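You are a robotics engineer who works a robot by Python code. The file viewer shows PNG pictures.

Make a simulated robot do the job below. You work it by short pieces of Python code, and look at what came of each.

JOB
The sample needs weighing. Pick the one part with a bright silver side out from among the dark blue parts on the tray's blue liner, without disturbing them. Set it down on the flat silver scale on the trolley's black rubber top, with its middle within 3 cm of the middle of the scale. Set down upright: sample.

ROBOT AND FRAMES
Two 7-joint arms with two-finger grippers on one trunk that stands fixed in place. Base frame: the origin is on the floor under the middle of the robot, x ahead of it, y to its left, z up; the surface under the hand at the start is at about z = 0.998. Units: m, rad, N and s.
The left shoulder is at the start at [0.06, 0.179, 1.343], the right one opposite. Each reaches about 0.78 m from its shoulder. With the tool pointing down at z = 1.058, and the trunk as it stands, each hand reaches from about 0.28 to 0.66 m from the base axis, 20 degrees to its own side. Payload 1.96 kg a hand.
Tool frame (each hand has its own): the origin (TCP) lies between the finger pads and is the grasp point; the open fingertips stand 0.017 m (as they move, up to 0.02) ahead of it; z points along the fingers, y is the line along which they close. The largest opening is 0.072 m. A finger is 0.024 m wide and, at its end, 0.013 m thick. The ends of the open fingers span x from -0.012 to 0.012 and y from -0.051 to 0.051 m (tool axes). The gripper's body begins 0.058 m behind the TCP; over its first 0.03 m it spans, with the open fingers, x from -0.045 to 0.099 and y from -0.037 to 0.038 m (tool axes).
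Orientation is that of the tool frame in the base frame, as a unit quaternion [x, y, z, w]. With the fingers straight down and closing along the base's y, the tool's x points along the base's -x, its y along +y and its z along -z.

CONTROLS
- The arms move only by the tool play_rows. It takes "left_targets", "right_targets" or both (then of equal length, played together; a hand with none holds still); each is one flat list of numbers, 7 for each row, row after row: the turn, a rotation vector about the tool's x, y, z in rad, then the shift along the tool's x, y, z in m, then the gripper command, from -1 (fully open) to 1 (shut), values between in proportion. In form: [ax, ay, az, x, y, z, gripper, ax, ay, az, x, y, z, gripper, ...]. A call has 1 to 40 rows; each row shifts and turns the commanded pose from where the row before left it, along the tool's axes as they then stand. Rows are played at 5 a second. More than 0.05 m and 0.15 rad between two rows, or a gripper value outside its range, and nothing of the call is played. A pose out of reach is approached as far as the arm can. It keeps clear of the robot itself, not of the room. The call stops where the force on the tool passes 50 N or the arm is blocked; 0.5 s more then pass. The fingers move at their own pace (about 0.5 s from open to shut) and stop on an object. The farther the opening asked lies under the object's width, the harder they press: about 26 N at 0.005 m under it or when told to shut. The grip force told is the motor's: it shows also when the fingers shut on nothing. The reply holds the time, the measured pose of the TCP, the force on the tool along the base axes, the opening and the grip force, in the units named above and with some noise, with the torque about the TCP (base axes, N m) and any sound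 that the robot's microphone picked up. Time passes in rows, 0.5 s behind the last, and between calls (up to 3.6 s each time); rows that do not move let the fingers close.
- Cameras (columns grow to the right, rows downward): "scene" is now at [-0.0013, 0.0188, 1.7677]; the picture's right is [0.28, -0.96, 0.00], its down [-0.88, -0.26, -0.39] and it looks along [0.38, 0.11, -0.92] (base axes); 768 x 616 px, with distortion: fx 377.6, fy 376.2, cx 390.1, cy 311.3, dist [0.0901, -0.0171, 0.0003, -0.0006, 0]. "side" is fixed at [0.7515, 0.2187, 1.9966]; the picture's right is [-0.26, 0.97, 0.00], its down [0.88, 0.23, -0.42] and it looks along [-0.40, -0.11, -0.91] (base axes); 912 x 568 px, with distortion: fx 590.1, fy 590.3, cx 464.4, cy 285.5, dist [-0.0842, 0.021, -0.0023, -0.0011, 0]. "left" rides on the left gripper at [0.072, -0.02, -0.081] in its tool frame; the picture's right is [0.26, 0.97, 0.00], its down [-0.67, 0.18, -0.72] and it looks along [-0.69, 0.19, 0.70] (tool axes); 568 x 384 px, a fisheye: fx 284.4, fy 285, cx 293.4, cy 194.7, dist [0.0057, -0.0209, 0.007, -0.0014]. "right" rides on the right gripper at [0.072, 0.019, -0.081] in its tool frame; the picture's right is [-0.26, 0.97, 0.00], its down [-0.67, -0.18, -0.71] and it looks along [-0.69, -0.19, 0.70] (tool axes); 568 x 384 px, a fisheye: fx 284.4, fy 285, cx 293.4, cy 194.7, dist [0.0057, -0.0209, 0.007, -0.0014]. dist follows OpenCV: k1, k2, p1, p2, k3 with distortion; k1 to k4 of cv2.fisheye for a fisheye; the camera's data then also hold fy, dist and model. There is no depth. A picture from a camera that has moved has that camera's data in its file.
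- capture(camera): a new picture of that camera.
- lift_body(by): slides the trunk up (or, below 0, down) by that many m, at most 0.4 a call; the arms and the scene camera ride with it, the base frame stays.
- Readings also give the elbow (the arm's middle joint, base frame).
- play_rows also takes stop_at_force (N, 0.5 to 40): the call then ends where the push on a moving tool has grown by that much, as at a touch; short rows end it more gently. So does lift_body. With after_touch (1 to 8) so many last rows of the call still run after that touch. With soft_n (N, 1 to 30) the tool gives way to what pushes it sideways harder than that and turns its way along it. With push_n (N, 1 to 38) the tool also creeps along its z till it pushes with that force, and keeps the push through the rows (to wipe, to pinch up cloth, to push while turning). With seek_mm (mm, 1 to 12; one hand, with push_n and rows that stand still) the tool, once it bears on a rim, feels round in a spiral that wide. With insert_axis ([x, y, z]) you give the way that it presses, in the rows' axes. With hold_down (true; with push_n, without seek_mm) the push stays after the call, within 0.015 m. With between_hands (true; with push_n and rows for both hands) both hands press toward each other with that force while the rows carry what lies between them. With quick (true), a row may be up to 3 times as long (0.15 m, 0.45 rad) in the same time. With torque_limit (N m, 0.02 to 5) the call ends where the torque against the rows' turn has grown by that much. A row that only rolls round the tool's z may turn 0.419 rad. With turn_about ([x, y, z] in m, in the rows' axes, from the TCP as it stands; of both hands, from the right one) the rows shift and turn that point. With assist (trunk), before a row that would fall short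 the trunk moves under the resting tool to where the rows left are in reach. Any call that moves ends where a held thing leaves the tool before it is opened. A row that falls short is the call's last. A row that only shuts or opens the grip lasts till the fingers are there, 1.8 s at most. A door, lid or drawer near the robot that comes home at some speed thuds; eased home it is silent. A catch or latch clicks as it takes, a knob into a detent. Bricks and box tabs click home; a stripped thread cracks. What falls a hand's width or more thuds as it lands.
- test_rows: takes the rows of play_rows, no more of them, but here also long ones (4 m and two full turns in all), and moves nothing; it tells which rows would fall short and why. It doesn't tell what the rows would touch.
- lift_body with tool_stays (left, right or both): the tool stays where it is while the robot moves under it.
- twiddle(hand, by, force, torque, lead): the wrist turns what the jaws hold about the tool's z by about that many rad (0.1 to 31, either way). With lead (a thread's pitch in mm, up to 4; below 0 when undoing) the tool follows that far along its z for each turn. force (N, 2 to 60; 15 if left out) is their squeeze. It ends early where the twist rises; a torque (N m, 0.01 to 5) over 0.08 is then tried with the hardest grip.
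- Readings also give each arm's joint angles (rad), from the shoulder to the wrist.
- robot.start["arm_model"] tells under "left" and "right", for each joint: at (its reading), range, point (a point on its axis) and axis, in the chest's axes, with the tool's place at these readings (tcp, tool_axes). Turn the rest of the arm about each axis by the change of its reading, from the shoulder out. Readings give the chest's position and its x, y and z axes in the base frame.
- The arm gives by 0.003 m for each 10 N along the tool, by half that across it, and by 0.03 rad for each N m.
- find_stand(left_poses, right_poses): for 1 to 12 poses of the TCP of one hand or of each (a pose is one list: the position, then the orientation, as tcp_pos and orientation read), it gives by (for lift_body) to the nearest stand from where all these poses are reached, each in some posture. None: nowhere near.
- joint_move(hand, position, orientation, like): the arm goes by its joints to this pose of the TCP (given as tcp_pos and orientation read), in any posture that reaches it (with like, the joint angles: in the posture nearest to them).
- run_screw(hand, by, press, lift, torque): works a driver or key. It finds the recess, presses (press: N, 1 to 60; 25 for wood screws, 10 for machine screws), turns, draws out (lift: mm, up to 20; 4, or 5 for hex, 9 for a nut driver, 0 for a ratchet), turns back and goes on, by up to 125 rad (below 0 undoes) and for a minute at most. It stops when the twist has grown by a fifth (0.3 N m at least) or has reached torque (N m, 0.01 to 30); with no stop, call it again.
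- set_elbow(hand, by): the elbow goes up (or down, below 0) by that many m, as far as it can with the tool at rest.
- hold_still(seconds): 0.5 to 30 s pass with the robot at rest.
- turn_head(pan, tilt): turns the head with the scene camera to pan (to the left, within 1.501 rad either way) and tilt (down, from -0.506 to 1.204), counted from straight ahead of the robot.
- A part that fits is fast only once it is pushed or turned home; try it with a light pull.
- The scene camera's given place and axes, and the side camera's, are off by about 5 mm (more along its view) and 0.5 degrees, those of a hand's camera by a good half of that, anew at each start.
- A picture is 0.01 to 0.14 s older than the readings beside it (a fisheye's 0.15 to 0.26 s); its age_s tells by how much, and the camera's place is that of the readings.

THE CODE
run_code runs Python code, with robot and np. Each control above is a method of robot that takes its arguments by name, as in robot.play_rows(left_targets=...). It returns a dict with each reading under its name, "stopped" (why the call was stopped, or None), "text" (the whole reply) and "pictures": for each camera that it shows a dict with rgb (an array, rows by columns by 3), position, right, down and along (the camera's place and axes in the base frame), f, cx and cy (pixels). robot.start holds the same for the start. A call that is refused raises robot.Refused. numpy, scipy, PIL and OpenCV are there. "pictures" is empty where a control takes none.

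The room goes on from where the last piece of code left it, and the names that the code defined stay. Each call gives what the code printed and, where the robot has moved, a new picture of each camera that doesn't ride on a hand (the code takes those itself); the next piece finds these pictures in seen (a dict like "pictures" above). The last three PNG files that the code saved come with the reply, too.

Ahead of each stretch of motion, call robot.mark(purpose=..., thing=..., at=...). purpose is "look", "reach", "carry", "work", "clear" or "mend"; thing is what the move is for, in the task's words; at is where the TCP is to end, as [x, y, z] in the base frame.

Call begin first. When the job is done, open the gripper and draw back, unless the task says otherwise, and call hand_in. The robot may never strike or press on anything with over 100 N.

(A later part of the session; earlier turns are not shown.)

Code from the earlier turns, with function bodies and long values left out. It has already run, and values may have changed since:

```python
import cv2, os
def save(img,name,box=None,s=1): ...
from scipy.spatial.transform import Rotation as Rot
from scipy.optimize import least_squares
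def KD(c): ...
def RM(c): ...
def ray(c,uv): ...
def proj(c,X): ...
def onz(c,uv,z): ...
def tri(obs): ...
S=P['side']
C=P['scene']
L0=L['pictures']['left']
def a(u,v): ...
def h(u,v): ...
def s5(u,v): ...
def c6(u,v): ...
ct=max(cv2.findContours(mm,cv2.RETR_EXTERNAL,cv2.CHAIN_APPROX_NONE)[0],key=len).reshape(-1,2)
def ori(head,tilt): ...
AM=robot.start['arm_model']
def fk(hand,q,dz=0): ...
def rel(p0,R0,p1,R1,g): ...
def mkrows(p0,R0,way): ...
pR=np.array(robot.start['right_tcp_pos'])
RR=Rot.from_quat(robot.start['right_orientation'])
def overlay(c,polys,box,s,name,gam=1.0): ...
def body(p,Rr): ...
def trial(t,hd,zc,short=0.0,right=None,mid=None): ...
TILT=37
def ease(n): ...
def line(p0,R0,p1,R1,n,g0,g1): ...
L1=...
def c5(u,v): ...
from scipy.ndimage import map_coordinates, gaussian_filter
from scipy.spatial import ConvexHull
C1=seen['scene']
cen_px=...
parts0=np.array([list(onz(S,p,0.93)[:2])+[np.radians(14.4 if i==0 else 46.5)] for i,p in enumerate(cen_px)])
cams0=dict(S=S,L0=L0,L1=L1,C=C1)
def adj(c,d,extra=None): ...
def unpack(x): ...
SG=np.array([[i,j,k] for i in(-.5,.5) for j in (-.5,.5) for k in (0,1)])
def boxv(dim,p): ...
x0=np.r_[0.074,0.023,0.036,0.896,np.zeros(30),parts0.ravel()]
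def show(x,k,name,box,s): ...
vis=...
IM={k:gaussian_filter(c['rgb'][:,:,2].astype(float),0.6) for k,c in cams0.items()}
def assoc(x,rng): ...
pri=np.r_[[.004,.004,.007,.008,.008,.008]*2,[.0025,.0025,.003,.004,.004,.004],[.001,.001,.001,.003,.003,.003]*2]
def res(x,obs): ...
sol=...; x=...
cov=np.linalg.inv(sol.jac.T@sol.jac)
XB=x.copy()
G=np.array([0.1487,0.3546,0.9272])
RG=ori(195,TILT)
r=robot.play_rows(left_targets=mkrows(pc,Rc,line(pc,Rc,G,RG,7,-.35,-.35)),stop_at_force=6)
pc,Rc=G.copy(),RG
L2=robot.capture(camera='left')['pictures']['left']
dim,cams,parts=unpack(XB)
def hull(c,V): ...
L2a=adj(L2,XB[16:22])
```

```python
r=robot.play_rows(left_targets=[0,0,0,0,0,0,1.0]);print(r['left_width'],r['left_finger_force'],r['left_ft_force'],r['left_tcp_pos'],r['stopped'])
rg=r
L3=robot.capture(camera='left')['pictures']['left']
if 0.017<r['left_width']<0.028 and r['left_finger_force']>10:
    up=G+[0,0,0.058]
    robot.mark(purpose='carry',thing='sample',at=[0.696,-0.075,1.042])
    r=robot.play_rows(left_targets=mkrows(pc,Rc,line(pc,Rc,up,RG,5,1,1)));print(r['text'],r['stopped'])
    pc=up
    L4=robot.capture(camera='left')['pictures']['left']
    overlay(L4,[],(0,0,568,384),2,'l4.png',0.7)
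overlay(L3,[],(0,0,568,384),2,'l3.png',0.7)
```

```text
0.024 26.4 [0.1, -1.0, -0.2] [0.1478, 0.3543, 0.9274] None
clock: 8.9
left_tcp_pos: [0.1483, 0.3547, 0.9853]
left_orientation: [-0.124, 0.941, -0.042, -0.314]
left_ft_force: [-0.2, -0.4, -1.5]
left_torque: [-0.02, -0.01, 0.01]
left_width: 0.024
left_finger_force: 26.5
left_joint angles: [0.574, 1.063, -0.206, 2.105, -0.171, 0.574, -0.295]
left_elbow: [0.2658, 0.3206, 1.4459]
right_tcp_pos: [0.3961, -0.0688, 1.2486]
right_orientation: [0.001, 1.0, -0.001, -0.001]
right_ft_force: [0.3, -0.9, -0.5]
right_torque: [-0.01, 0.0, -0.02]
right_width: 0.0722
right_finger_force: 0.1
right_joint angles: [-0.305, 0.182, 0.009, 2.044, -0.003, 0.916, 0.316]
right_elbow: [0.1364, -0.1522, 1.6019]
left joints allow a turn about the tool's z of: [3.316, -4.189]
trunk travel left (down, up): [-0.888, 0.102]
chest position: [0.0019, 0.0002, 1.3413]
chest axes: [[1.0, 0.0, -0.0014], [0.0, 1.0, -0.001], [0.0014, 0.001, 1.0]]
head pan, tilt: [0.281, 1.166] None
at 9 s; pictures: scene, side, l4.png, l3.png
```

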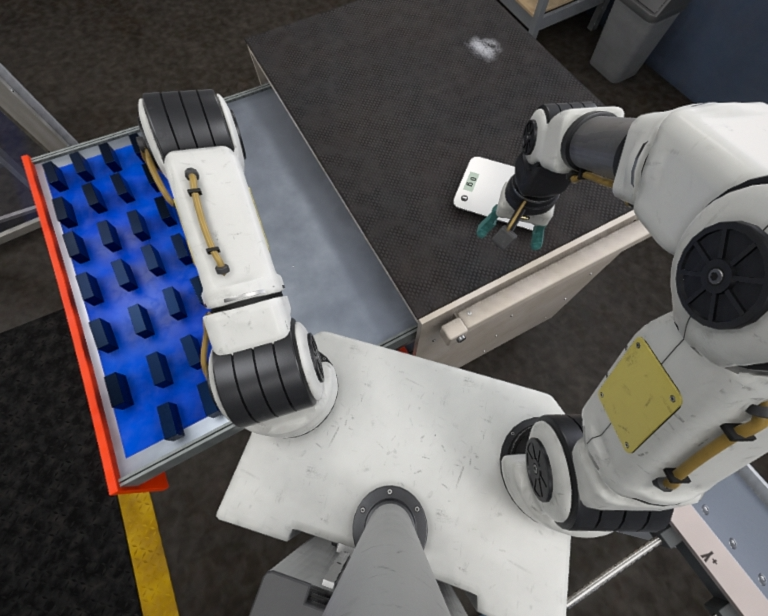

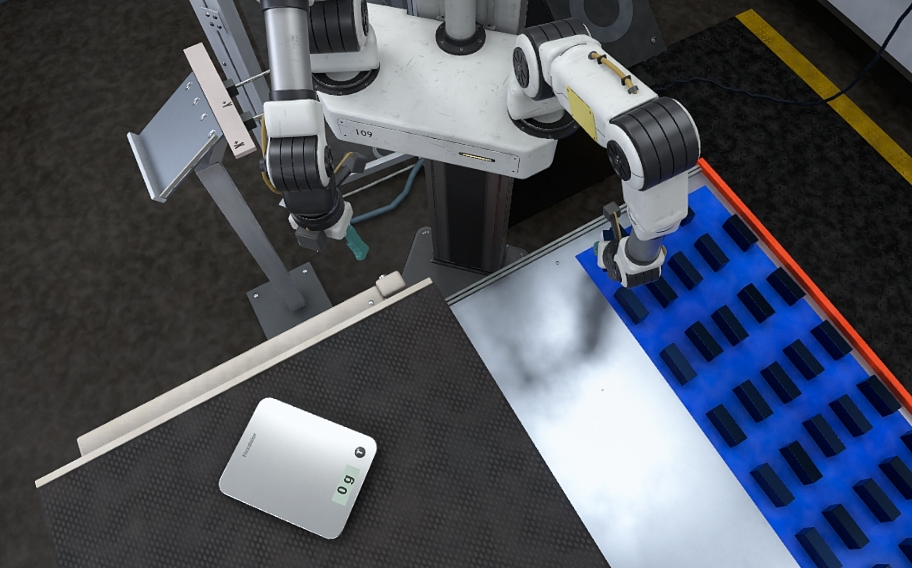

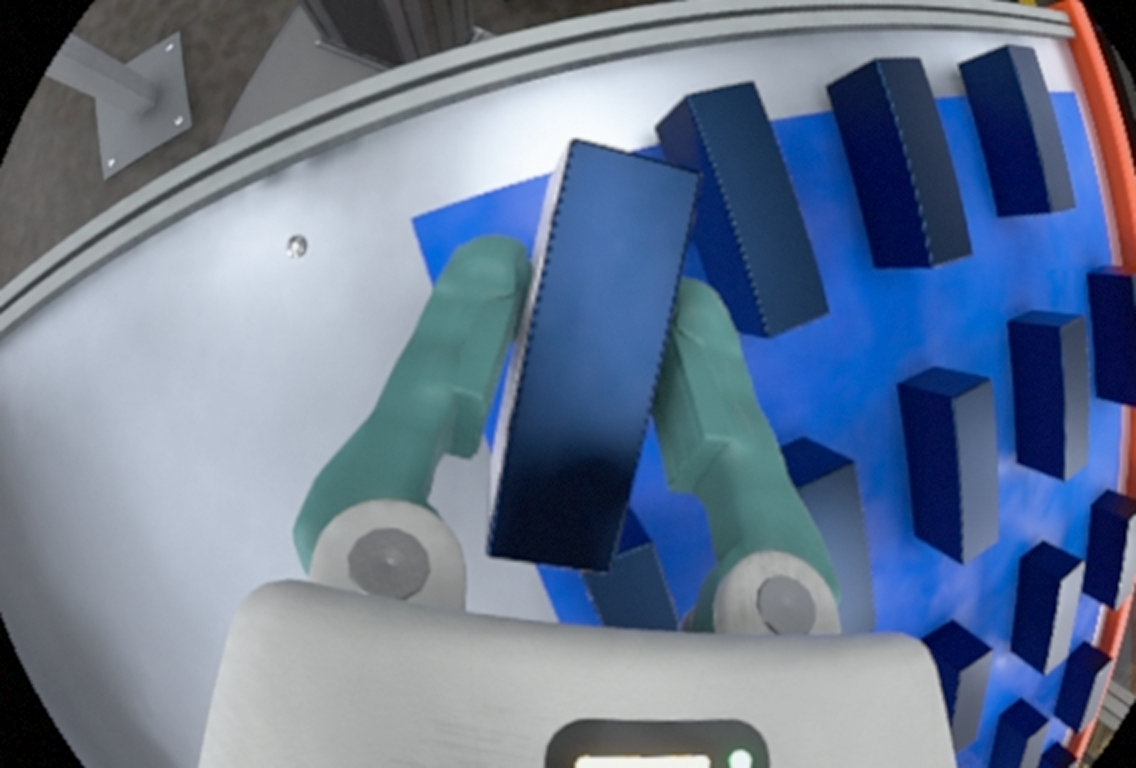

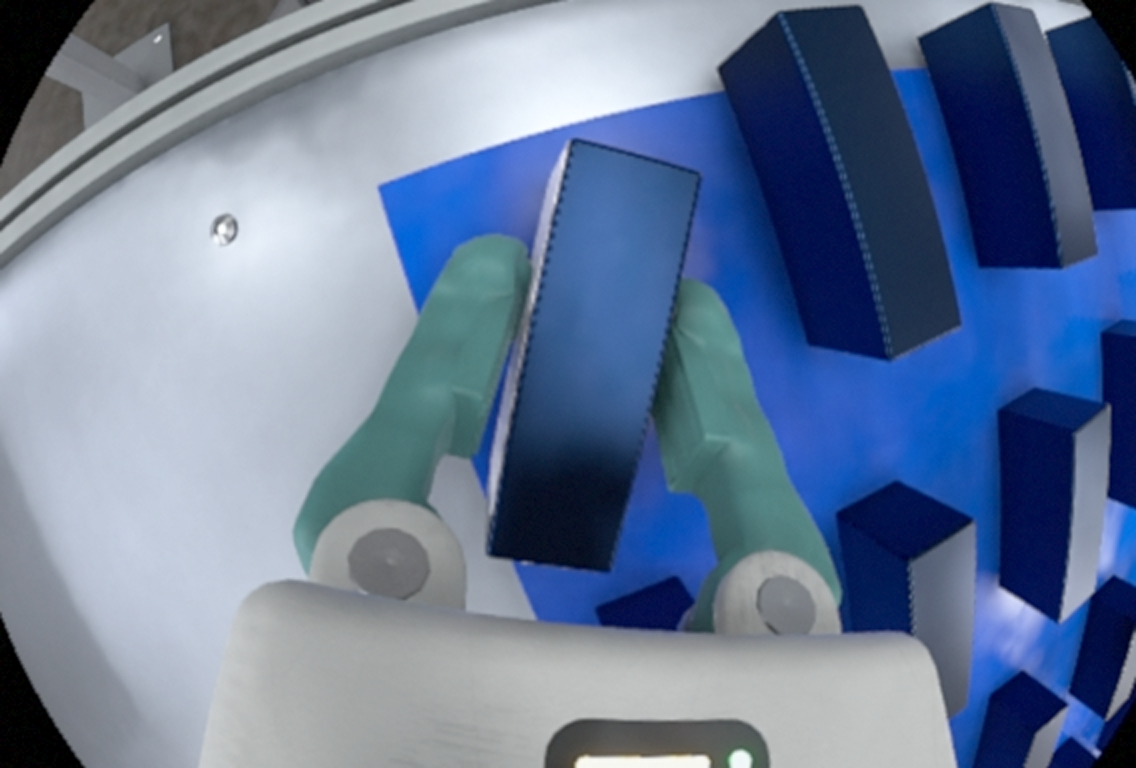

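```python
Sa=adj(S,XB[4:10]);Ca=adj(C,XB[10:16])
zs=[]
for p,q in [((801,361),(207,407)),((738,422),(255,372)),((801,446),(201,356)),((725,630),(243,250)),((659,603),(297,262))]:
    X,e=tri([(Sa,s5(*p)),(Ca,c6(*q))]);zs.append(X[2]);print(X,e)
ZS=np.mean(zs)
pts=np.array([onz(Sa,p,ZS) for p in ct]);rect=cv2.minAreaRect((pts[:,:2]*1000).astype(np.float32));print(rect,ZS)
SC=np.array([rect[0][0]/1000,rect[0][1]/1000,ZS])
print('trolley edge',onz(Sa,(447,303),.998),onz(Sa,(607,566),.998),'panel',tri([(Sa,(429,279)),(Ca,(419,324))]))
from scipy.interpolate import CubicSpline
def carry(end,hd,n=24):
    W=np.array([[*pc,195],[0.22,0.335,1.03,236],[0.33,0.28,1.08,276],[0.46,0.175,1.115,304],[0.6,0.035,1.13,hd-6],[*end,hd]])
    d=np.sqrt((np.linalg.norm(np.diff(W[:,:3],axis=0),axis=1)/.05)**2+(np.radians(np.diff(W[:,3]))/.15)**2)
    s=np.r_[0,np.cumsum(d)];cs=CubicSpline(s,W,bc_type='natural')
    v=np.minimum(1,np.minimum((np.arange(n)+.7)/4,(n-np.arange(n)-.4)/7));u=np.cumsum(v)/v.sum()*s[-1]
    return [(w[:3],ori(w[3],TILT),1) for w in cs(u)]
for hd in [326,330,334]:
  for z in [1.13,1.115,1.10]:
    way=carry([SC[0]-.002,SC[1]+.001,z],hd,28);rows=mkrows(pc,Rc,way);A=np.array(rows).reshape(-1,7)
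    print(hd,z,np.linalg.norm(A[:,:3],axis=1).max().round(3),np.linalg.norm(A[:,3:6],axis=1).max().round(3),robot.test_rows(left_targets=rows)['text'])
# own IK for the clearance from the right hand
way=carry([SC[0]-.002,SC[1]+.001,1.13],330,28)
q=np.array(r['left_joint angles']);lo,hi=np.array(AM['left']['range']).T
for p,Rr,_ in way:
    def f(qq):
        T,A,_=fk('left',qq,-0.002);return np.r_[(T-p)*100,Rot.from_matrix(Rr.as_matrix().T@A).as_rotvec()*20,(qq-q)*.3,qq[2]*.15]
    q=least_squares(f,q,bounds=(lo,hi)).x
print(q);J=fk('left',q,-0.002)[2];print(J)
seg=np.concatenate([np.linspace(J[i],J[i+1],20) for i in range(1,6)])
for nm,pt in dict(finger=[0,0.051,0],cam=[0.085,0.038,-0.081],body=[-.03,.038,-.07],body2=[-.045,.02,-.07],wrist=[0,.045,-.188]).items():
    print(nm,np.linalg.norm(seg-(pR+RR.apply(pt)),axis=1).min())
```

```text
[0.6439 0.0199 1.021 ] [8.233236266682598e-05, 8.233236266684344e-05]
[0.6677 0.0055 1.0193] [0.0005157542574888935, 0.0005157542574888813]
[0.6695 0.0281 1.0198] [0.0001171478568464885, 0.00011714785684647113]
[0.7297 0.023  1.0183] [0.00019088023835635125, 0.00019088023835638605]
[0.7276 0.0003 1.02  ] [5.368641816305976e-05, 5.368641816310313e-05]
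((690.3316040039062, -70.90774536132812), (219.00218200683594, 169.345703125), 84.22850799560547) 1.0196646516271586
trolley edge [0.3455 0.0831 0.998 ] [0.7118 0.4431 0.998 ] panel (array([0.3035, 0.0389, 0.9911]), [0.0026608782833203353, 0.00266087828332026])
326 1.13 0.139 0.046 every row is in reach
326 1.115 0.139 0.046 every row is in reach
326 1.1 0.139 0.046 every row is in reach
330 1.13 0.14 0.044 every row is in reach
330 1.115 0.14 0.044 every row is in reach
330 1.1 0.14 0.044 every row is in reach
334 1.13 0.141 0.043 every row is in reach
334 1.115 0.141 0.042 every row is in reach
334 1.1 0.142 0.043 every row is in reach
[-0.493   1.2958 -0.3667  0.7619  0.7533  0.5394  2.5789]
[[ 0.0605  0.1795  1.2416]
 [ 0.0605  0.1794  1.3416]
 [ 0.1291  0.1426  1.3636]
 [ 0.3029  0.0632  1.3839]
 [ 0.4019  0.028   1.3704]
 [ 0.5903 -0.0134  1.2802]
 [ 0.6268 -0.0344  1.2242]]
finger 0.11626249745024744
cam 0.09743366730292671
body 0.05995582587945697
body2 0.07001647350818406
wrist 0.08529297458241507
at 9 s; pictures: scene, side
```

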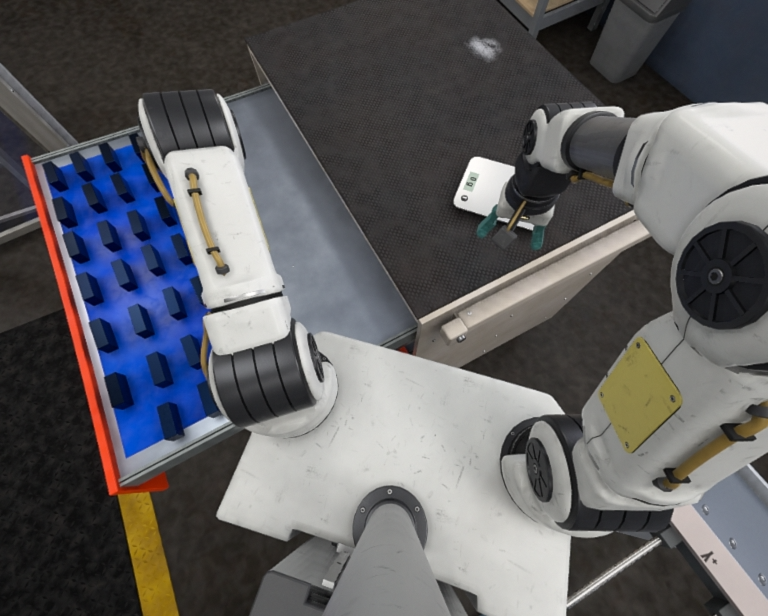

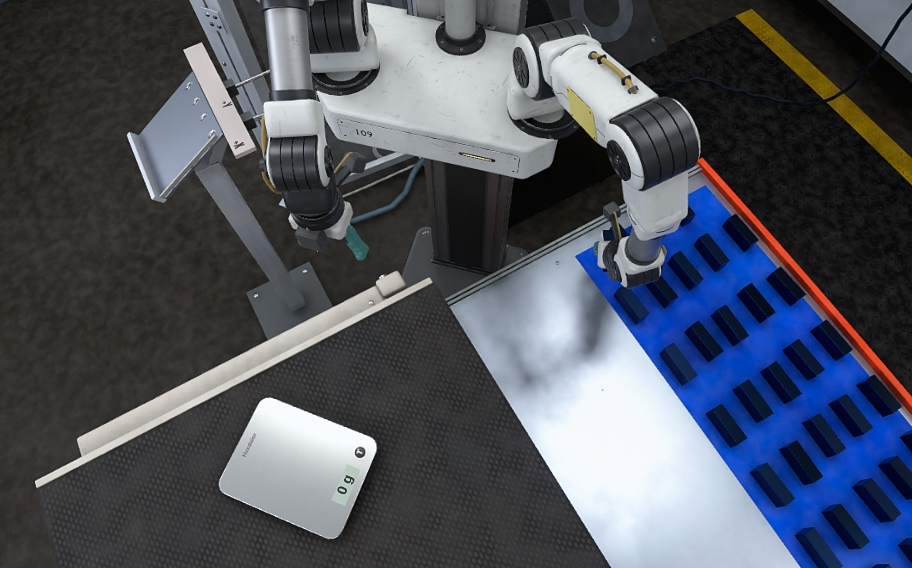

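```python
def carry(end,hd,n=30):
    e=np.array(end)
    W=np.array([[*pc,195],[0.22,0.335,1.03,236],[0.33,0.28,1.08,276],[0.46,0.175,1.11,305],[0.6,0.035,1.11,hd-6],[*e,hd]])
    d=np.sqrt((np.linalg.norm(np.diff(W[:,:3],axis=0),axis=1)/.05)**2+(np.radians(np.diff(W[:,3]))/.15)**2)
    s=np.r_[0,np.cumsum(d)];cs=CubicSpline(s,W,bc_type='natural')
    v=np.minimum(1,np.minimum((np.arange(n)+.7)/4,(n-np.arange(n)-.4)/8));u=np.cumsum(v)/v.sum()*s[-1]
    return [(w[:3],ori(w[3],TILT),1) for w in cs(u)]
def rrows(n):
    w=line(pR,RR,pR+[0,-0.10,0],RR,12,-1,-1);w+=[w[-1]]*(n-12);return mkrows(pR,RR,w)
for hd in [330,335,338]:
  for short in [0,0.004,0.008,0.012]:
    e=SC[:2]-short*np.array([.93,-.367])
    way=carry([*e,1.07],hd)+[(np.array([*e,z]),ori(hd,TILT),1) for z in [1.06,1.05,1.045,1.04,1.035]]
    print(hd,short,robot.test_rows(left_targets=mkrows(pc,Rc,way),right_targets=rrows(len(way)))['text'])
```

```text
330 0 every row is in reach
330 0.004 every row is in reach
330 0.008 every row is in reach
330 0.012 every row is in reach
335 0 every row is in reach
335 0.004 every row is in reach
335 0.008 every row is in reach
335 0.012 every row is in reach
338 0 every row is in reach
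338 0.004 every row is in reach
338 0.008 every row is in reach
338 0.012 every row is in reach
at 9 s; pictures: scene, side
```

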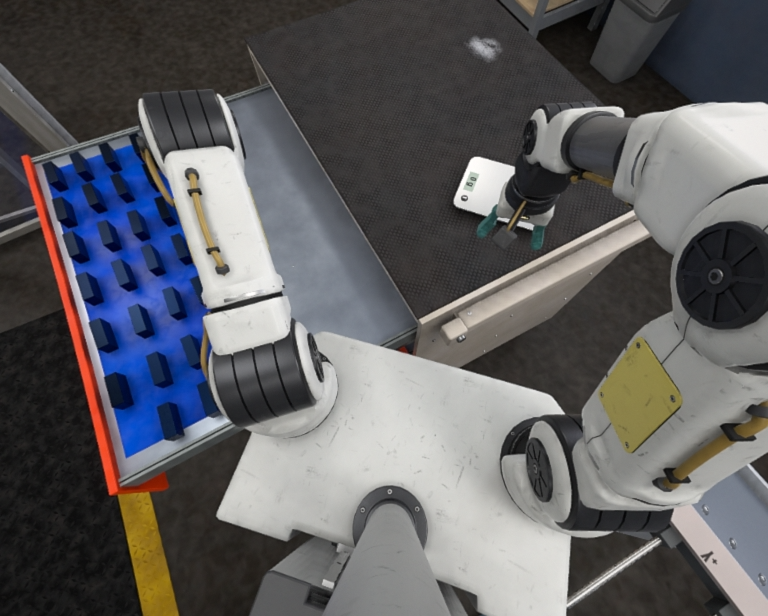

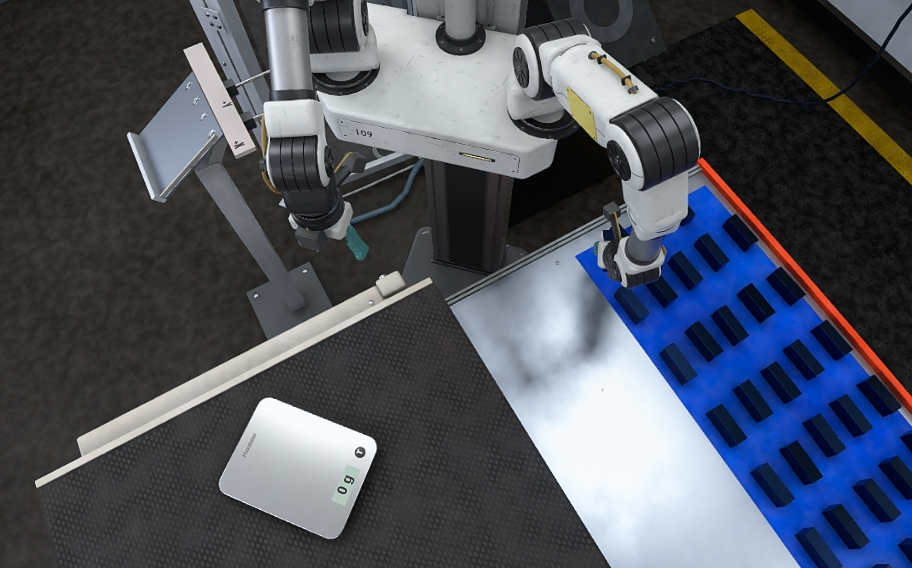

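```python
HD=333;E=SC[:2]-0.006*np.array([.93,-.367])
way=carry([*E,1.07],HD);rows=mkrows(pc,Rc,way);rr=rrows(len(way))
A=np.array(rows).reshape(-1,7);print(np.linalg.norm(A[:,:3],axis=1).max(),np.linalg.norm(A[:,3:6],axis=1).max())
t=robot.test_rows(left_targets=rows,right_targets=rr)['text'];print(t)
if t.startswith('every'):
    robot.mark(purpose='carry',thing='sample',at=[float(E[0]),float(E[1]),1.045])
    r=robot.play_rows(left_targets=rows,right_targets=rr);print(r['text'],r['stopped'])
    pc,Rc=way[-1][0],way[-1][1];print(pc,Rc.as_quat())
    L5=robot.capture(camera='left')['pictures']['left'];L5a=adj(L5,XB[16:22])
    overlay(L5a,[(pts,(255,0,0)),([SC],(255,255,0))],(0,0,568,384),2,'l5.png',0.8)
```

```text
0.1326856542313191 0.04056040287453676
every row is in reach
clock: 11.0
left_tcp_pos: [0.2277, 0.332, 1.0337]
left_orientation: [-0.475, 0.821, -0.157, -0.276]
left_ft_force: [0.9, -1.0, -0.6]
left_torque: [0.02, 0.0, 0.01]
left_width: 0.0
left_finger_force: 24.1
left_joint angles: [0.747, 0.906, -0.094, 2.019, 0.265, 0.874, -0.021]
left_elbow: [0.2287, 0.3405, 1.4863]
right_tcp_pos: [0.3958, -0.1406, 1.2482]
right_orientation: [0.001, 1.0, 0.0, -0.001]
right_ft_force: [-0.2, -0.7, 0.3]
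right_torque: [0.0, 0.01, 0.01]
right_width: 0.0722
right_finger_force: 0.0
right_joint angles: [-0.178, 0.134, -0.07, 2.11, 0.012, 0.899, 0.101]
right_elbow: [0.1266, -0.1701, 1.6064]
left joints allow a turn about the tool's z of: [3.665, -3.142]
right joints allow a turn about the tool's z of: [2.967, -3.142]
trunk travel left (down, up): [-0.888, 0.102]
chest position: [0.0019, -0.0001, 1.3414]
chest axes: [[1.0, 0.0, -0.0013], [0.0, 1.0, -0.0008], [0.0013, 0.0008, 1.0]]
head pan, tilt: [0.281, 1.166]
heard: thud
stopped in row 8 (left hand): the held thing left the tool; the commanded pose is now the measured one stopped in row 8 (left hand): the held thing left the tool; the commanded pose is now the measured one
[ 0.6848 -0.0687  1.07  ] [ 0.9221 -0.2214  0.3085  0.0741]
at 11 s; pictures: scene, side, l5.png
```

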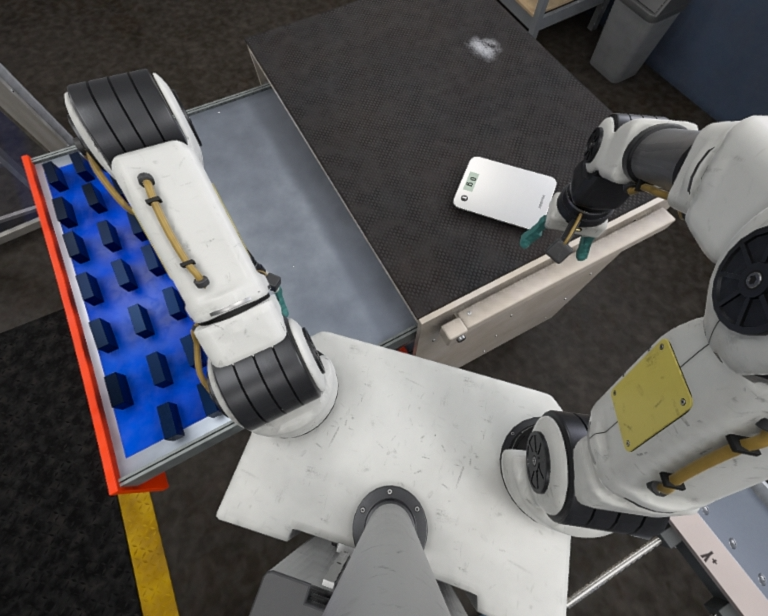

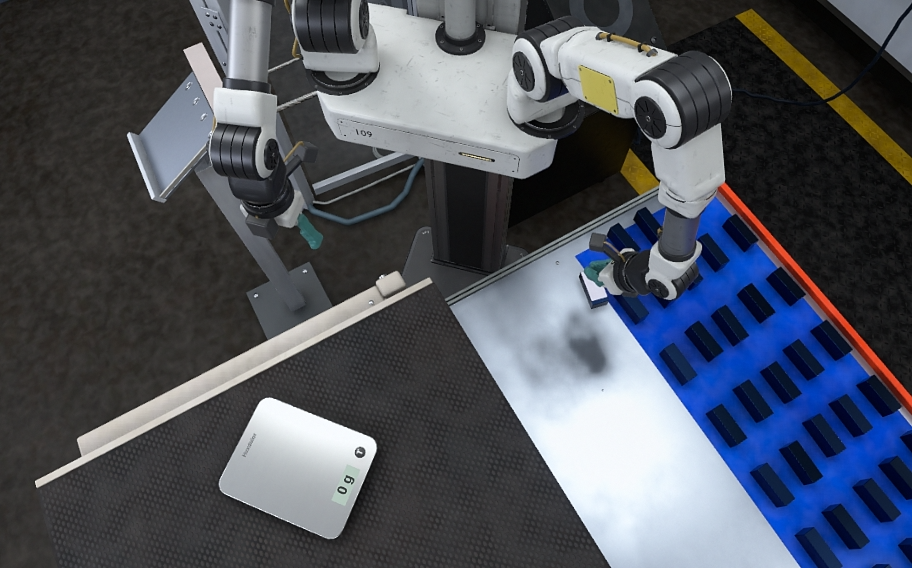

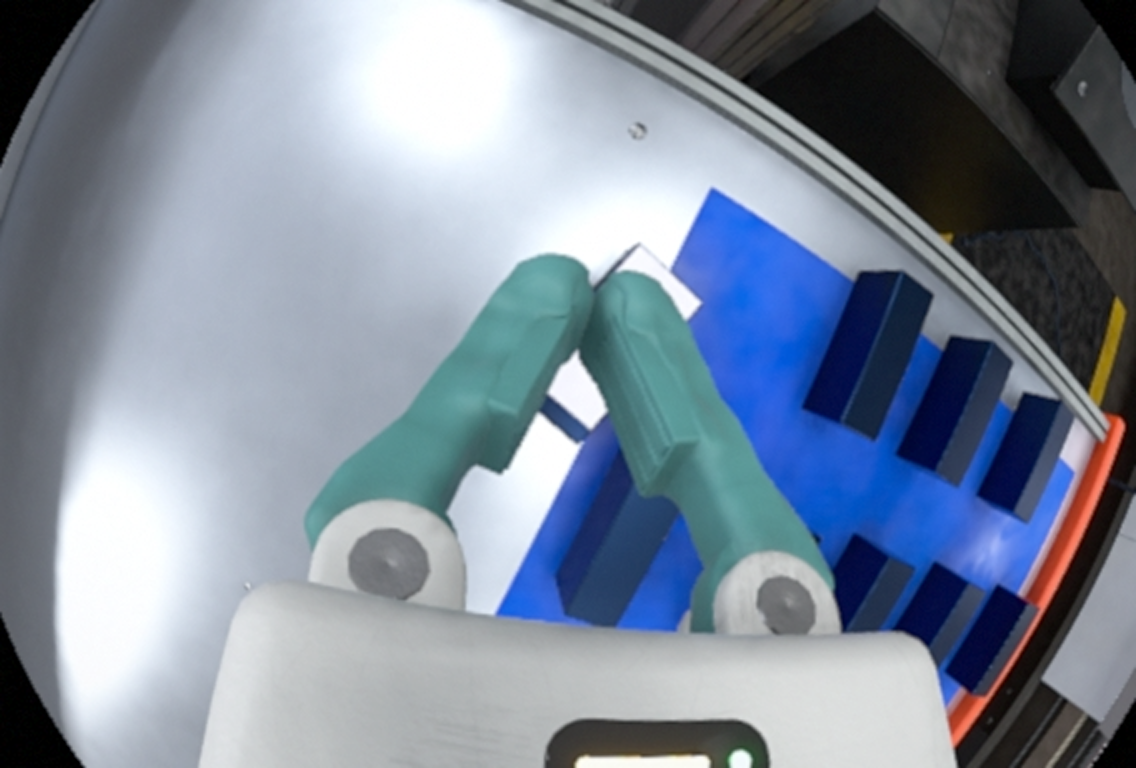

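```python
S2=seen['side'];S2a=adj(S2,XB[4:10]);rdrop=r
L5=robot.capture(camera='left')['pictures']['left'];L5a=adj(L5,XB[16:22])
overlay(S2a,[(hull(S2a,boxv(dim,parts[i])),(255,60,0)) for i in [1,2,4,5,9]],(550,210,690,350),7,'a.png',0.8)
overlay(L5a,[(hull(L5a,boxv(dim,parts[i])),(255,60,0)) for i in [1,2,4,5,6]],(230,90,480,330),4,'b.png',1.0)
overlay(L4,[],(220,55,370,300),4,'c.png',1.0)
```

```text
at 11 s; pictures: a.png, b.png, c.png
```

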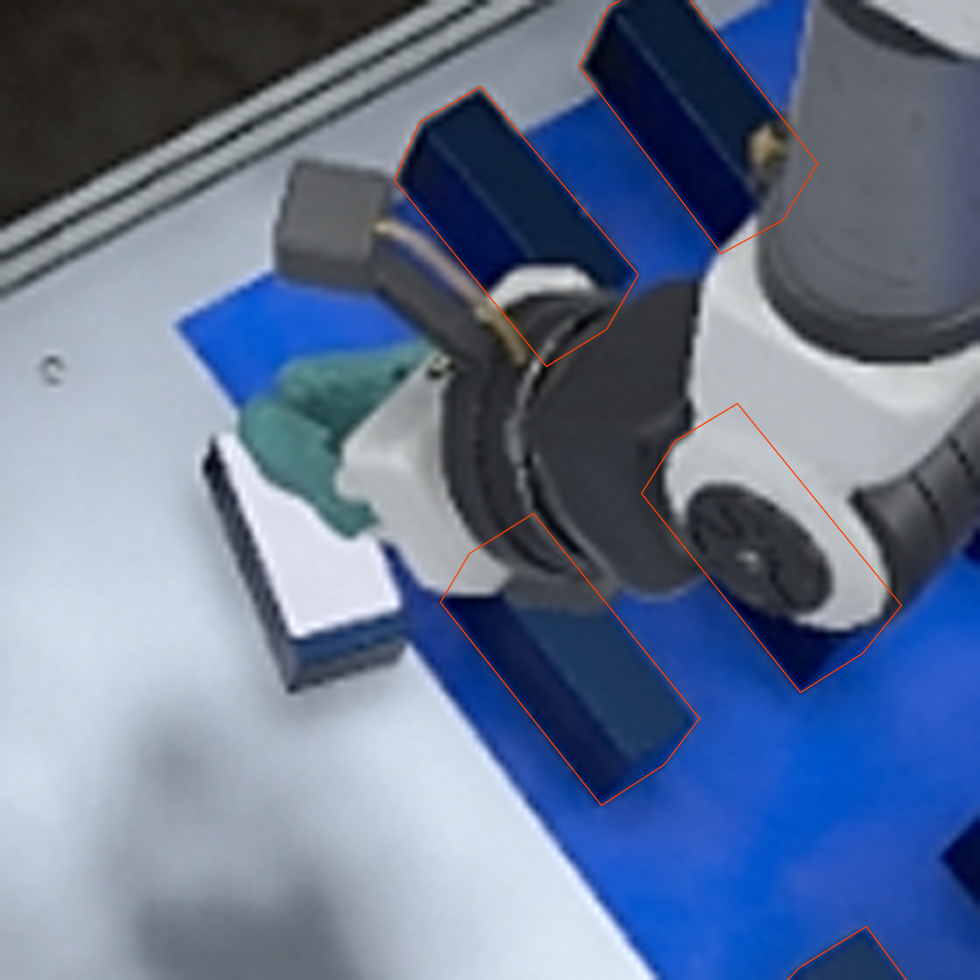

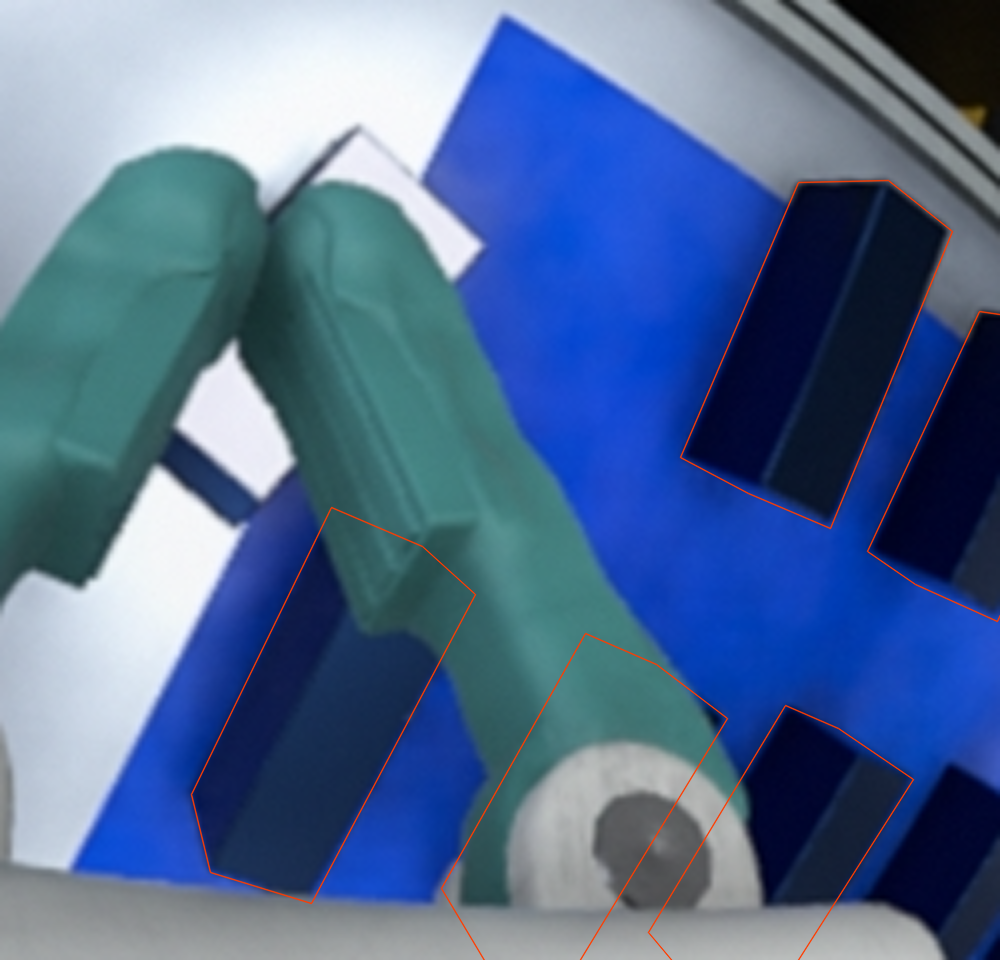

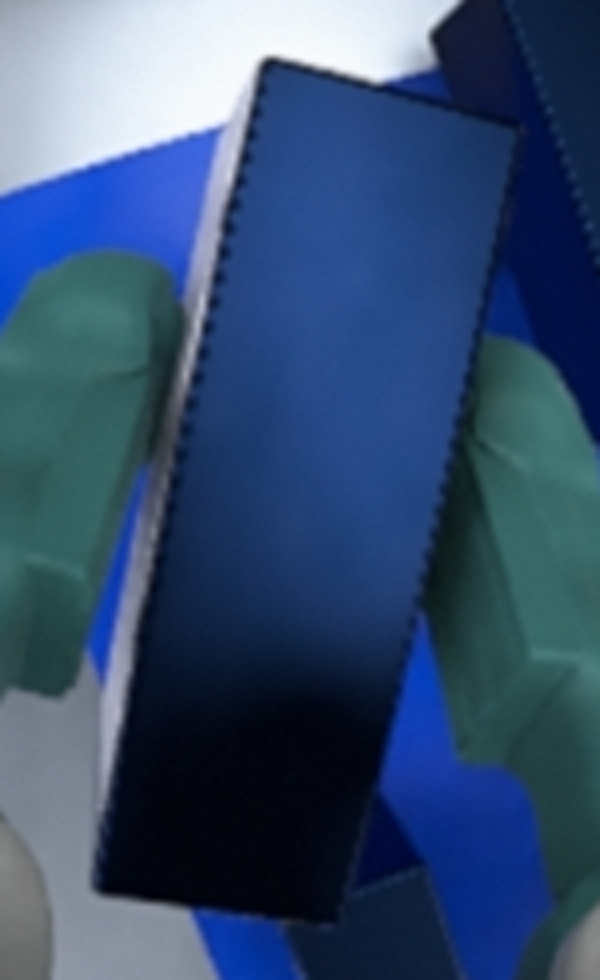

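```python
def a7(u,v): return (550+(u+.5)/7-.5,210+(v+.5)/7-.5)
def b4(u,v): return (230+(u+.5)/4-.5,90+(v+.5)/4-.5)
ob=[(S2a,a7(216,437),(-.5,-.5,1)),(S2a,a7(291,638),(.5,-.5,1)),(S2a,a7(403,605),(.5,.5,1)),(S2a,a7(288,694),(.5,-.5,0)),(S2a,a7(402,660),(.5,.5,0)),(S2a,a7(200,468),(-.5,-.5,0)),
    (L5a,b4(359,125),(-.5,-.5,1)),(L5a,b4(486,245),(-.5,.5,1)),(L5a,b4(261,502),(.5,.5,1)),(L5a,b4(236,527),(.5,.5,0))]
for c,uv,l in ob: print(l,onz(c,uv,0.9026+0.0235*l[2]))
def f(x):
    Rr=Rot.from_euler('xyz',x[3:6])
    return np.concatenate([proj(c,x[:3]+Rr.apply((np.array(l)-[0,0,.5])*[.0746,.035,.0235]))[0]-uv for c,uv,l in ob])
s=least_squares(f,[0.2,0.33,0.914,0,0,0.6]);print(s.x[:3],np.degrees(s.x[3:]),s.fun)
S3=robot.capture(camera='side')['pictures']['side']
overlay(adj(S3,XB[4:10]),[],(570,255,630,315),14,'a.png',0.8)
print(parts[[1,4,5,9]])
print(L5['position'],rdrop['left_tcp_pos'])
```

```text
(-0.5, -0.5, 1) [0.182  0.3156 0.9261]
(0.5, -0.5, 1) [0.2389 0.3474 0.9261]
(0.5, 0.5, 1) [0.2207 0.3767 0.9261]
(0.5, -0.5, 0) [0.2453 0.3524 0.9026]
(0.5, 0.5, 0) [0.2264 0.3826 0.9026]
(-0.5, -0.5, 0) [0.1808 0.3149 0.9026]
(-0.5, -0.5, 1) [0.1816 0.3142 0.9261]
(-0.5, 0.5, 1) [0.1638 0.3438 0.9261]
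(0.5, 0.5, 1) [0.2217 0.3775 0.9261]
(0.5, 0.5, 0) [0.2265 0.3877 0.9026]
[0.2012 0.3488 0.9095] [ 10.4195 -14.7464  26.4047] [-1.5752  1.0103 -0.4468  0.2602  0.5361 -0.23    0.655  -1.0953  1.0888
 -1.357   1.5482  3.4004  1.3583  0.1475  0.4543 -1.0702 -0.867   2.0081
 -0.5536 -2.3211]
[[0.0866 0.3904 0.8163]
 [0.2224 0.4259 0.8194]
 [0.1726 0.4781 0.806 ]
 [0.3237 0.5323 0.7781]]
[0.2403 0.3145 1.142 ] [0.2277, 0.332, 1.0337]
at 11 s; pictures: a.png
```

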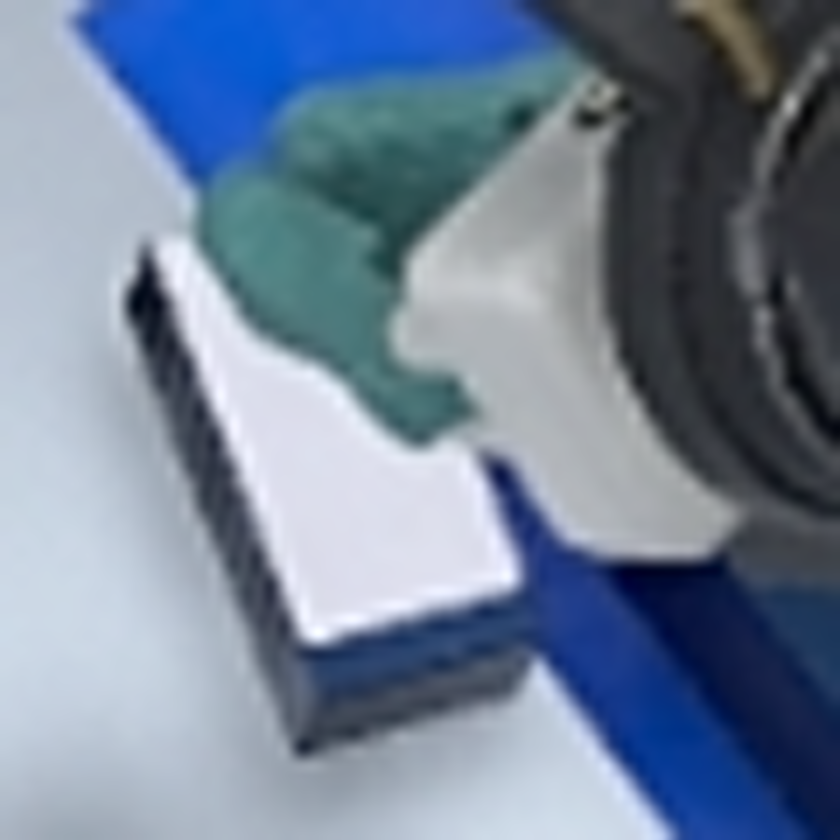

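```python
# refit: plate flush with the -u end, short at the +u end
def f(x):
    Rr=Rot.from_euler('z',x[2]);o=[]
    for c,uv,l in ob:
        l=np.array(l,float);P3=l*[.0746,.035,.0235]
        if l[0]>0 and l[2]==1: P3[0]-=x[3]
        if c is L5a and l[2]==0: continue
        o.append(proj(c,np.array([x[0],x[1],0.9026])+Rr.apply(P3))[0]-uv)
    return np.concatenate(o)
s=least_squares(f,[0.2,0.34,0.5,0.008]);print(s.x,np.degrees(s.x[2]),s.fun)
PCn=np.array([s.x[0],s.x[1],0.9026+.0118]);YW=s.x[2]
uu=np.array([np.cos(YW),np.sin(YW),0]);hh=np.array([-np.sin(YW),np.cos(YW),0]);ww=np.array([0,0,-1.])
RP=Rot.from_matrix(np.c_[uu,ww,hh])     # part frame: length, thickness (silver at -y), up
GL=PCn-0.018*uu;GL[2]=0.925;RGL=ori(np.degrees(YW)+180,0)
lp,lR=RP.inv().apply(GL-PCn),RP.inv()*RGL
B=30
rp,rR=np.array([0.009,0,0.0065]),ori(180,B)
pc=np.array(rdrop['left_tcp_pos']);Rc=Rot.from_quat(rdrop['left_orientation'])
pr=np.array(rdrop['right_tcp_pos']);Rr_=Rot.from_quat(rdrop['right_orientation'])
def partR(hd,phi): return Rot.from_euler('z',hd+180,degrees=True)*Rot.from_euler('x',-phi,degrees=True)
def ik(hand,q,way):
    lo,hi=np.array(AM[hand]['range']).T;q=np.array(q,float);Q=[];err=0
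    for p,Rr,_ in way:
        def f(qq):
            T,A,_=fk(hand,qq,-0.002);return np.r_[(T-p)*100,Rot.from_matrix(Rr.as_matrix().T@A).as_rotvec()*20,(qq-q)*.3,qq[2]*.1]
        so=least_squares(f,np.clip(q,lo+1e-4,hi-1e-4),bounds=(lo,hi));q=so.x;Q.append(q);err=max(err,np.abs(so.fun[:6]).max())
    return np.array(Q),err
for H in [np.array([0.50,0.04,1.11])]:
  for hd in [40,55,70]:
    for phi in [20,35,50]:
        RH=partR(hd,phi)
        wl=line(pc,Rc,GL+[0,0,.055],RGL,3,1,-.55)+[(GL,RGL,-.55),(GL+[0.005,0,.05],RGL,1)]
        wl+=line(wl[-1][0],RGL,H+RH.apply(lp),RH*lR,12,1,1)
        pRH=H+RH.apply(rp);RRH=RH*rR
        wr=[(pr,Rr_,-1)]*5+line(pr,Rr_,pRH-RRH.apply([0,0,.06]),RRH,12,-1,-.4)
        wl.append(wl[-1]);wr.append((pRH,RRH,-.4))
        t=robot.test_rows(left_targets=mkrows(pc,Rc,wl),right_targets=mkrows(pr,Rr_,wr))['text']
        ql,el=ik('left',rdrop['left_joint angles'],wl);qr,er=ik('right',rdrop['right_joint angles'],wr)
        print(hd,phi,(RH*lR).apply([0,0,1]),RRH.apply([0,0,1]),t,'\n   ',ql[-1].round(2),round(el,2),qr[-1].round(2),round(er,2))
```

```text
[0.2049 0.3479 0.5293 0.008 ] 30.325087159557935 [-0.7636 -0.3902  0.0717  0.055   0.4699  0.4153 -0.4094  0.1995 -0.5412
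  0.7347 -0.5121  0.2107  0.0444 -0.3649  0.0368  0.4937  0.6103  0.219 ]
40 20 [ 0.604  -0.7198 -0.342 ] [ 0.1926  0.5483 -0.8138] left hand would fall short: row 8, 9, 10, 11, 12, 13, 14 (row 8: joint 4 at its end (1 is at the shoulder); short by 0.006 m and 0.035 rad; another posture of the arm reaches the last pose; with assist the robot looks for a place from which the rows are in reach) 
    [-0.01  0.92 -0.05  2.01 -0.97 -1.13 -1.37] 1.15 [-0.03  0.79  0.28  1.8   0.96  0.4   1.87] 0.12
40 35 [ 0.5265 -0.6275 -0.5736] [ 0.0637  0.7019 -0.7094] left hand would fall short: row 9, 10, 11, 12 (row 9: joint 4 at its end (1 is at the shoulder); short by 0.037 m and 0.262 rad; another posture of the arm reaches the last pose; with assist the robot looks for a place from which the rows are in reach)
right hand would fall short: row 8, 9, 10, 11, 12, 13, 14 (row 8: joint 6 at its end (1 is at the shoulder); short by 0.005 m and 0.07 rad; another posture of the arm reaches the last pose; with assist the robot looks for a place from which the rows are in reach) 
    [ 0.04  0.78  0.05  2.03 -1.11 -0.75 -1.23] 0.71 [0.32 1.   0.63 1.69 0.55 0.51 2.17] 1.59
40 50 [ 0.4132 -0.4924 -0.766 ] [-0.0434  0.8296 -0.5567] right hand would fall short: row 8, 9, 10, 11, 12, 13, 14, 15, 16, 17, 18 (row 8: joint 6 at its end (1 is at the shoulder); short by 0.016 m and 0.227 rad; another posture of the arm reaches the last pose; with assist the robot looks for a place from which the rows are in reach) 
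    [ 0.09  0.71  0.19  1.97 -1.51 -0.38 -0.82] 0.01 [0.51 1.25 0.85 1.56 0.28 0.67 2.37] 3.88
55 20 [ 0.7698 -0.539  -0.342 ] [ 0.0442  0.5795 -0.8138] left hand would fall short: row 8, 9, 10, 11, 12, 13, 14 (row 8: joint 4 at its end (1 is at the shoulder); short by 0.005 m and 0.035 rad; another posture of the arm reaches the last pose; with assist the robot looks for a place from which the rows are in reach)
right hand would fall short: row 9, 10, 11, 12 (row 9: joint 6 at its end (1 is at the shoulder); short by 0.019 m and 0.244 rad; another posture of the arm reaches the last pose; with assist the robot looks for a place from which the rows are in reach) 
    [-0.16  0.89 -0.1   2.15 -0.55 -1.17 -1.45] 1.12 [0.1  0.88 0.42 1.66 0.56 0.56 1.96] 0.55
55 35 [ 0.671  -0.4698 -0.5736] [-0.1201  0.6945 -0.7094] left hand would fall short: row 9, 10, 11, 12 (row 9: joint 4 at its end (1 is at the shoulder); short by 0.03 m and 0.192 rad; another posture of the arm reaches the last pose; with assist the robot looks for a place from which the rows are in reach)
right hand would fall short: row 8, 9, 10, 11, 12, 13, 14, 15, 16, 17, 18 (row 8: joint 6 at its end (1 is at the shoulder); short by 0.008 m and 0.122 rad; another posture of the arm reaches the last pose; with assist the robot looks for a place from which the rows are in reach) 
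    [-0.1   0.74 -0.    2.15 -0.63 -0.75 -1.39] 0.71 [0.33 1.12 0.7  1.49 0.23 0.76 2.23] 2.67
55 50 [ 0.5265 -0.3687 -0.766 ] [-0.2566  0.7901 -0.5567] right hand would fall short: row 8, 9, 10, 11, 12, 13, 14, 15, 16, 17, 18 (row 8: joint 6 at its end (1 is at the shoulder); short by 0.017 m and 0.227 rad; another posture of the arm reaches the last pose; with assist the robot looks for a place from which the rows are in reach) 
    [ 0.01  0.66  0.17  2.07 -0.82 -0.3  -1.22] 0.0 [0.46 1.38 0.93 1.33 0.   0.96 2.43] 5.28
70 20 [ 0.883  -0.3214 -0.342 ] [-0.1073  0.5712 -0.8138] left hand would fall short: row 9, 10, 11, 12, 13 (row 9: joint 4 at its end (1 is at the shoulder); short by 0.045 m and 0.279 rad; another posture of the arm reaches the last pose; with assist the robot looks for a place from which the rows are in reach)
right hand would fall short: row 9, 10, 11, 12, 13, 14, 15, 16 (row 9: joint 6 at its end (1 is at the shoulder); short by 0.02 m and 0.227 rad; another posture of the arm reaches the last pose; with assist the robot looks for a place from which the rows are in reach) 
    [-0.34  0.88 -0.11  2.23 -0.12 -1.19 -1.47] 0.86 [0.19 1.01 0.57 1.5  0.21 0.75 2.  ] 1.32
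70 35 [ 0.7698 -0.2802 -0.5736] [-0.2958  0.6397 -0.7094] left hand would fall short: row 9, 10, 11, 12 (row 9: joint 4 at its end (1 is at the shoulder); short by 0.029 m and 0.157 rad; another posture of the arm reaches the last pose; with assist the robot looks for a place from which the rows are in reach)
right hand would fall short: row 8, 9, 10, 11, 12, 13, 14, 15, 16, 17, 18 (row 8: joint 6 at its end (1 is at the shoulder); short by 0.008 m and 0.105 rad; another posture of the arm reaches the last pose; with assist the robot looks for a place from which the rows are in reach) 
    [-0.29  0.71 -0.07  2.22 -0.16 -0.76 -1.48] 0.52 [0.32 1.23 0.79 1.34 0.   0.96 2.21] 4.05
70 50 [ 0.604  -0.2198 -0.766 ] [-0.4524  0.6967 -0.5567] right hand would fall short: row 8, 9, 10, 11, 12, 13, 14, 15, 16, 17, 18 (row 8: joint 6 at its end (1 is at the shoulder); short by 0.018 m and 0.192 rad; another posture of the arm reaches the last pose; with assist the robot looks for a place from which the rows are in reach) 
    [-0.27  0.63 -0.04  2.13 -0.27 -0.33 -1.38] 0.0 [ 0.41  1.33  0.89  1.37 -0.    0.96  2.31] 6.91
at 11 s; pictures: scene, side
```

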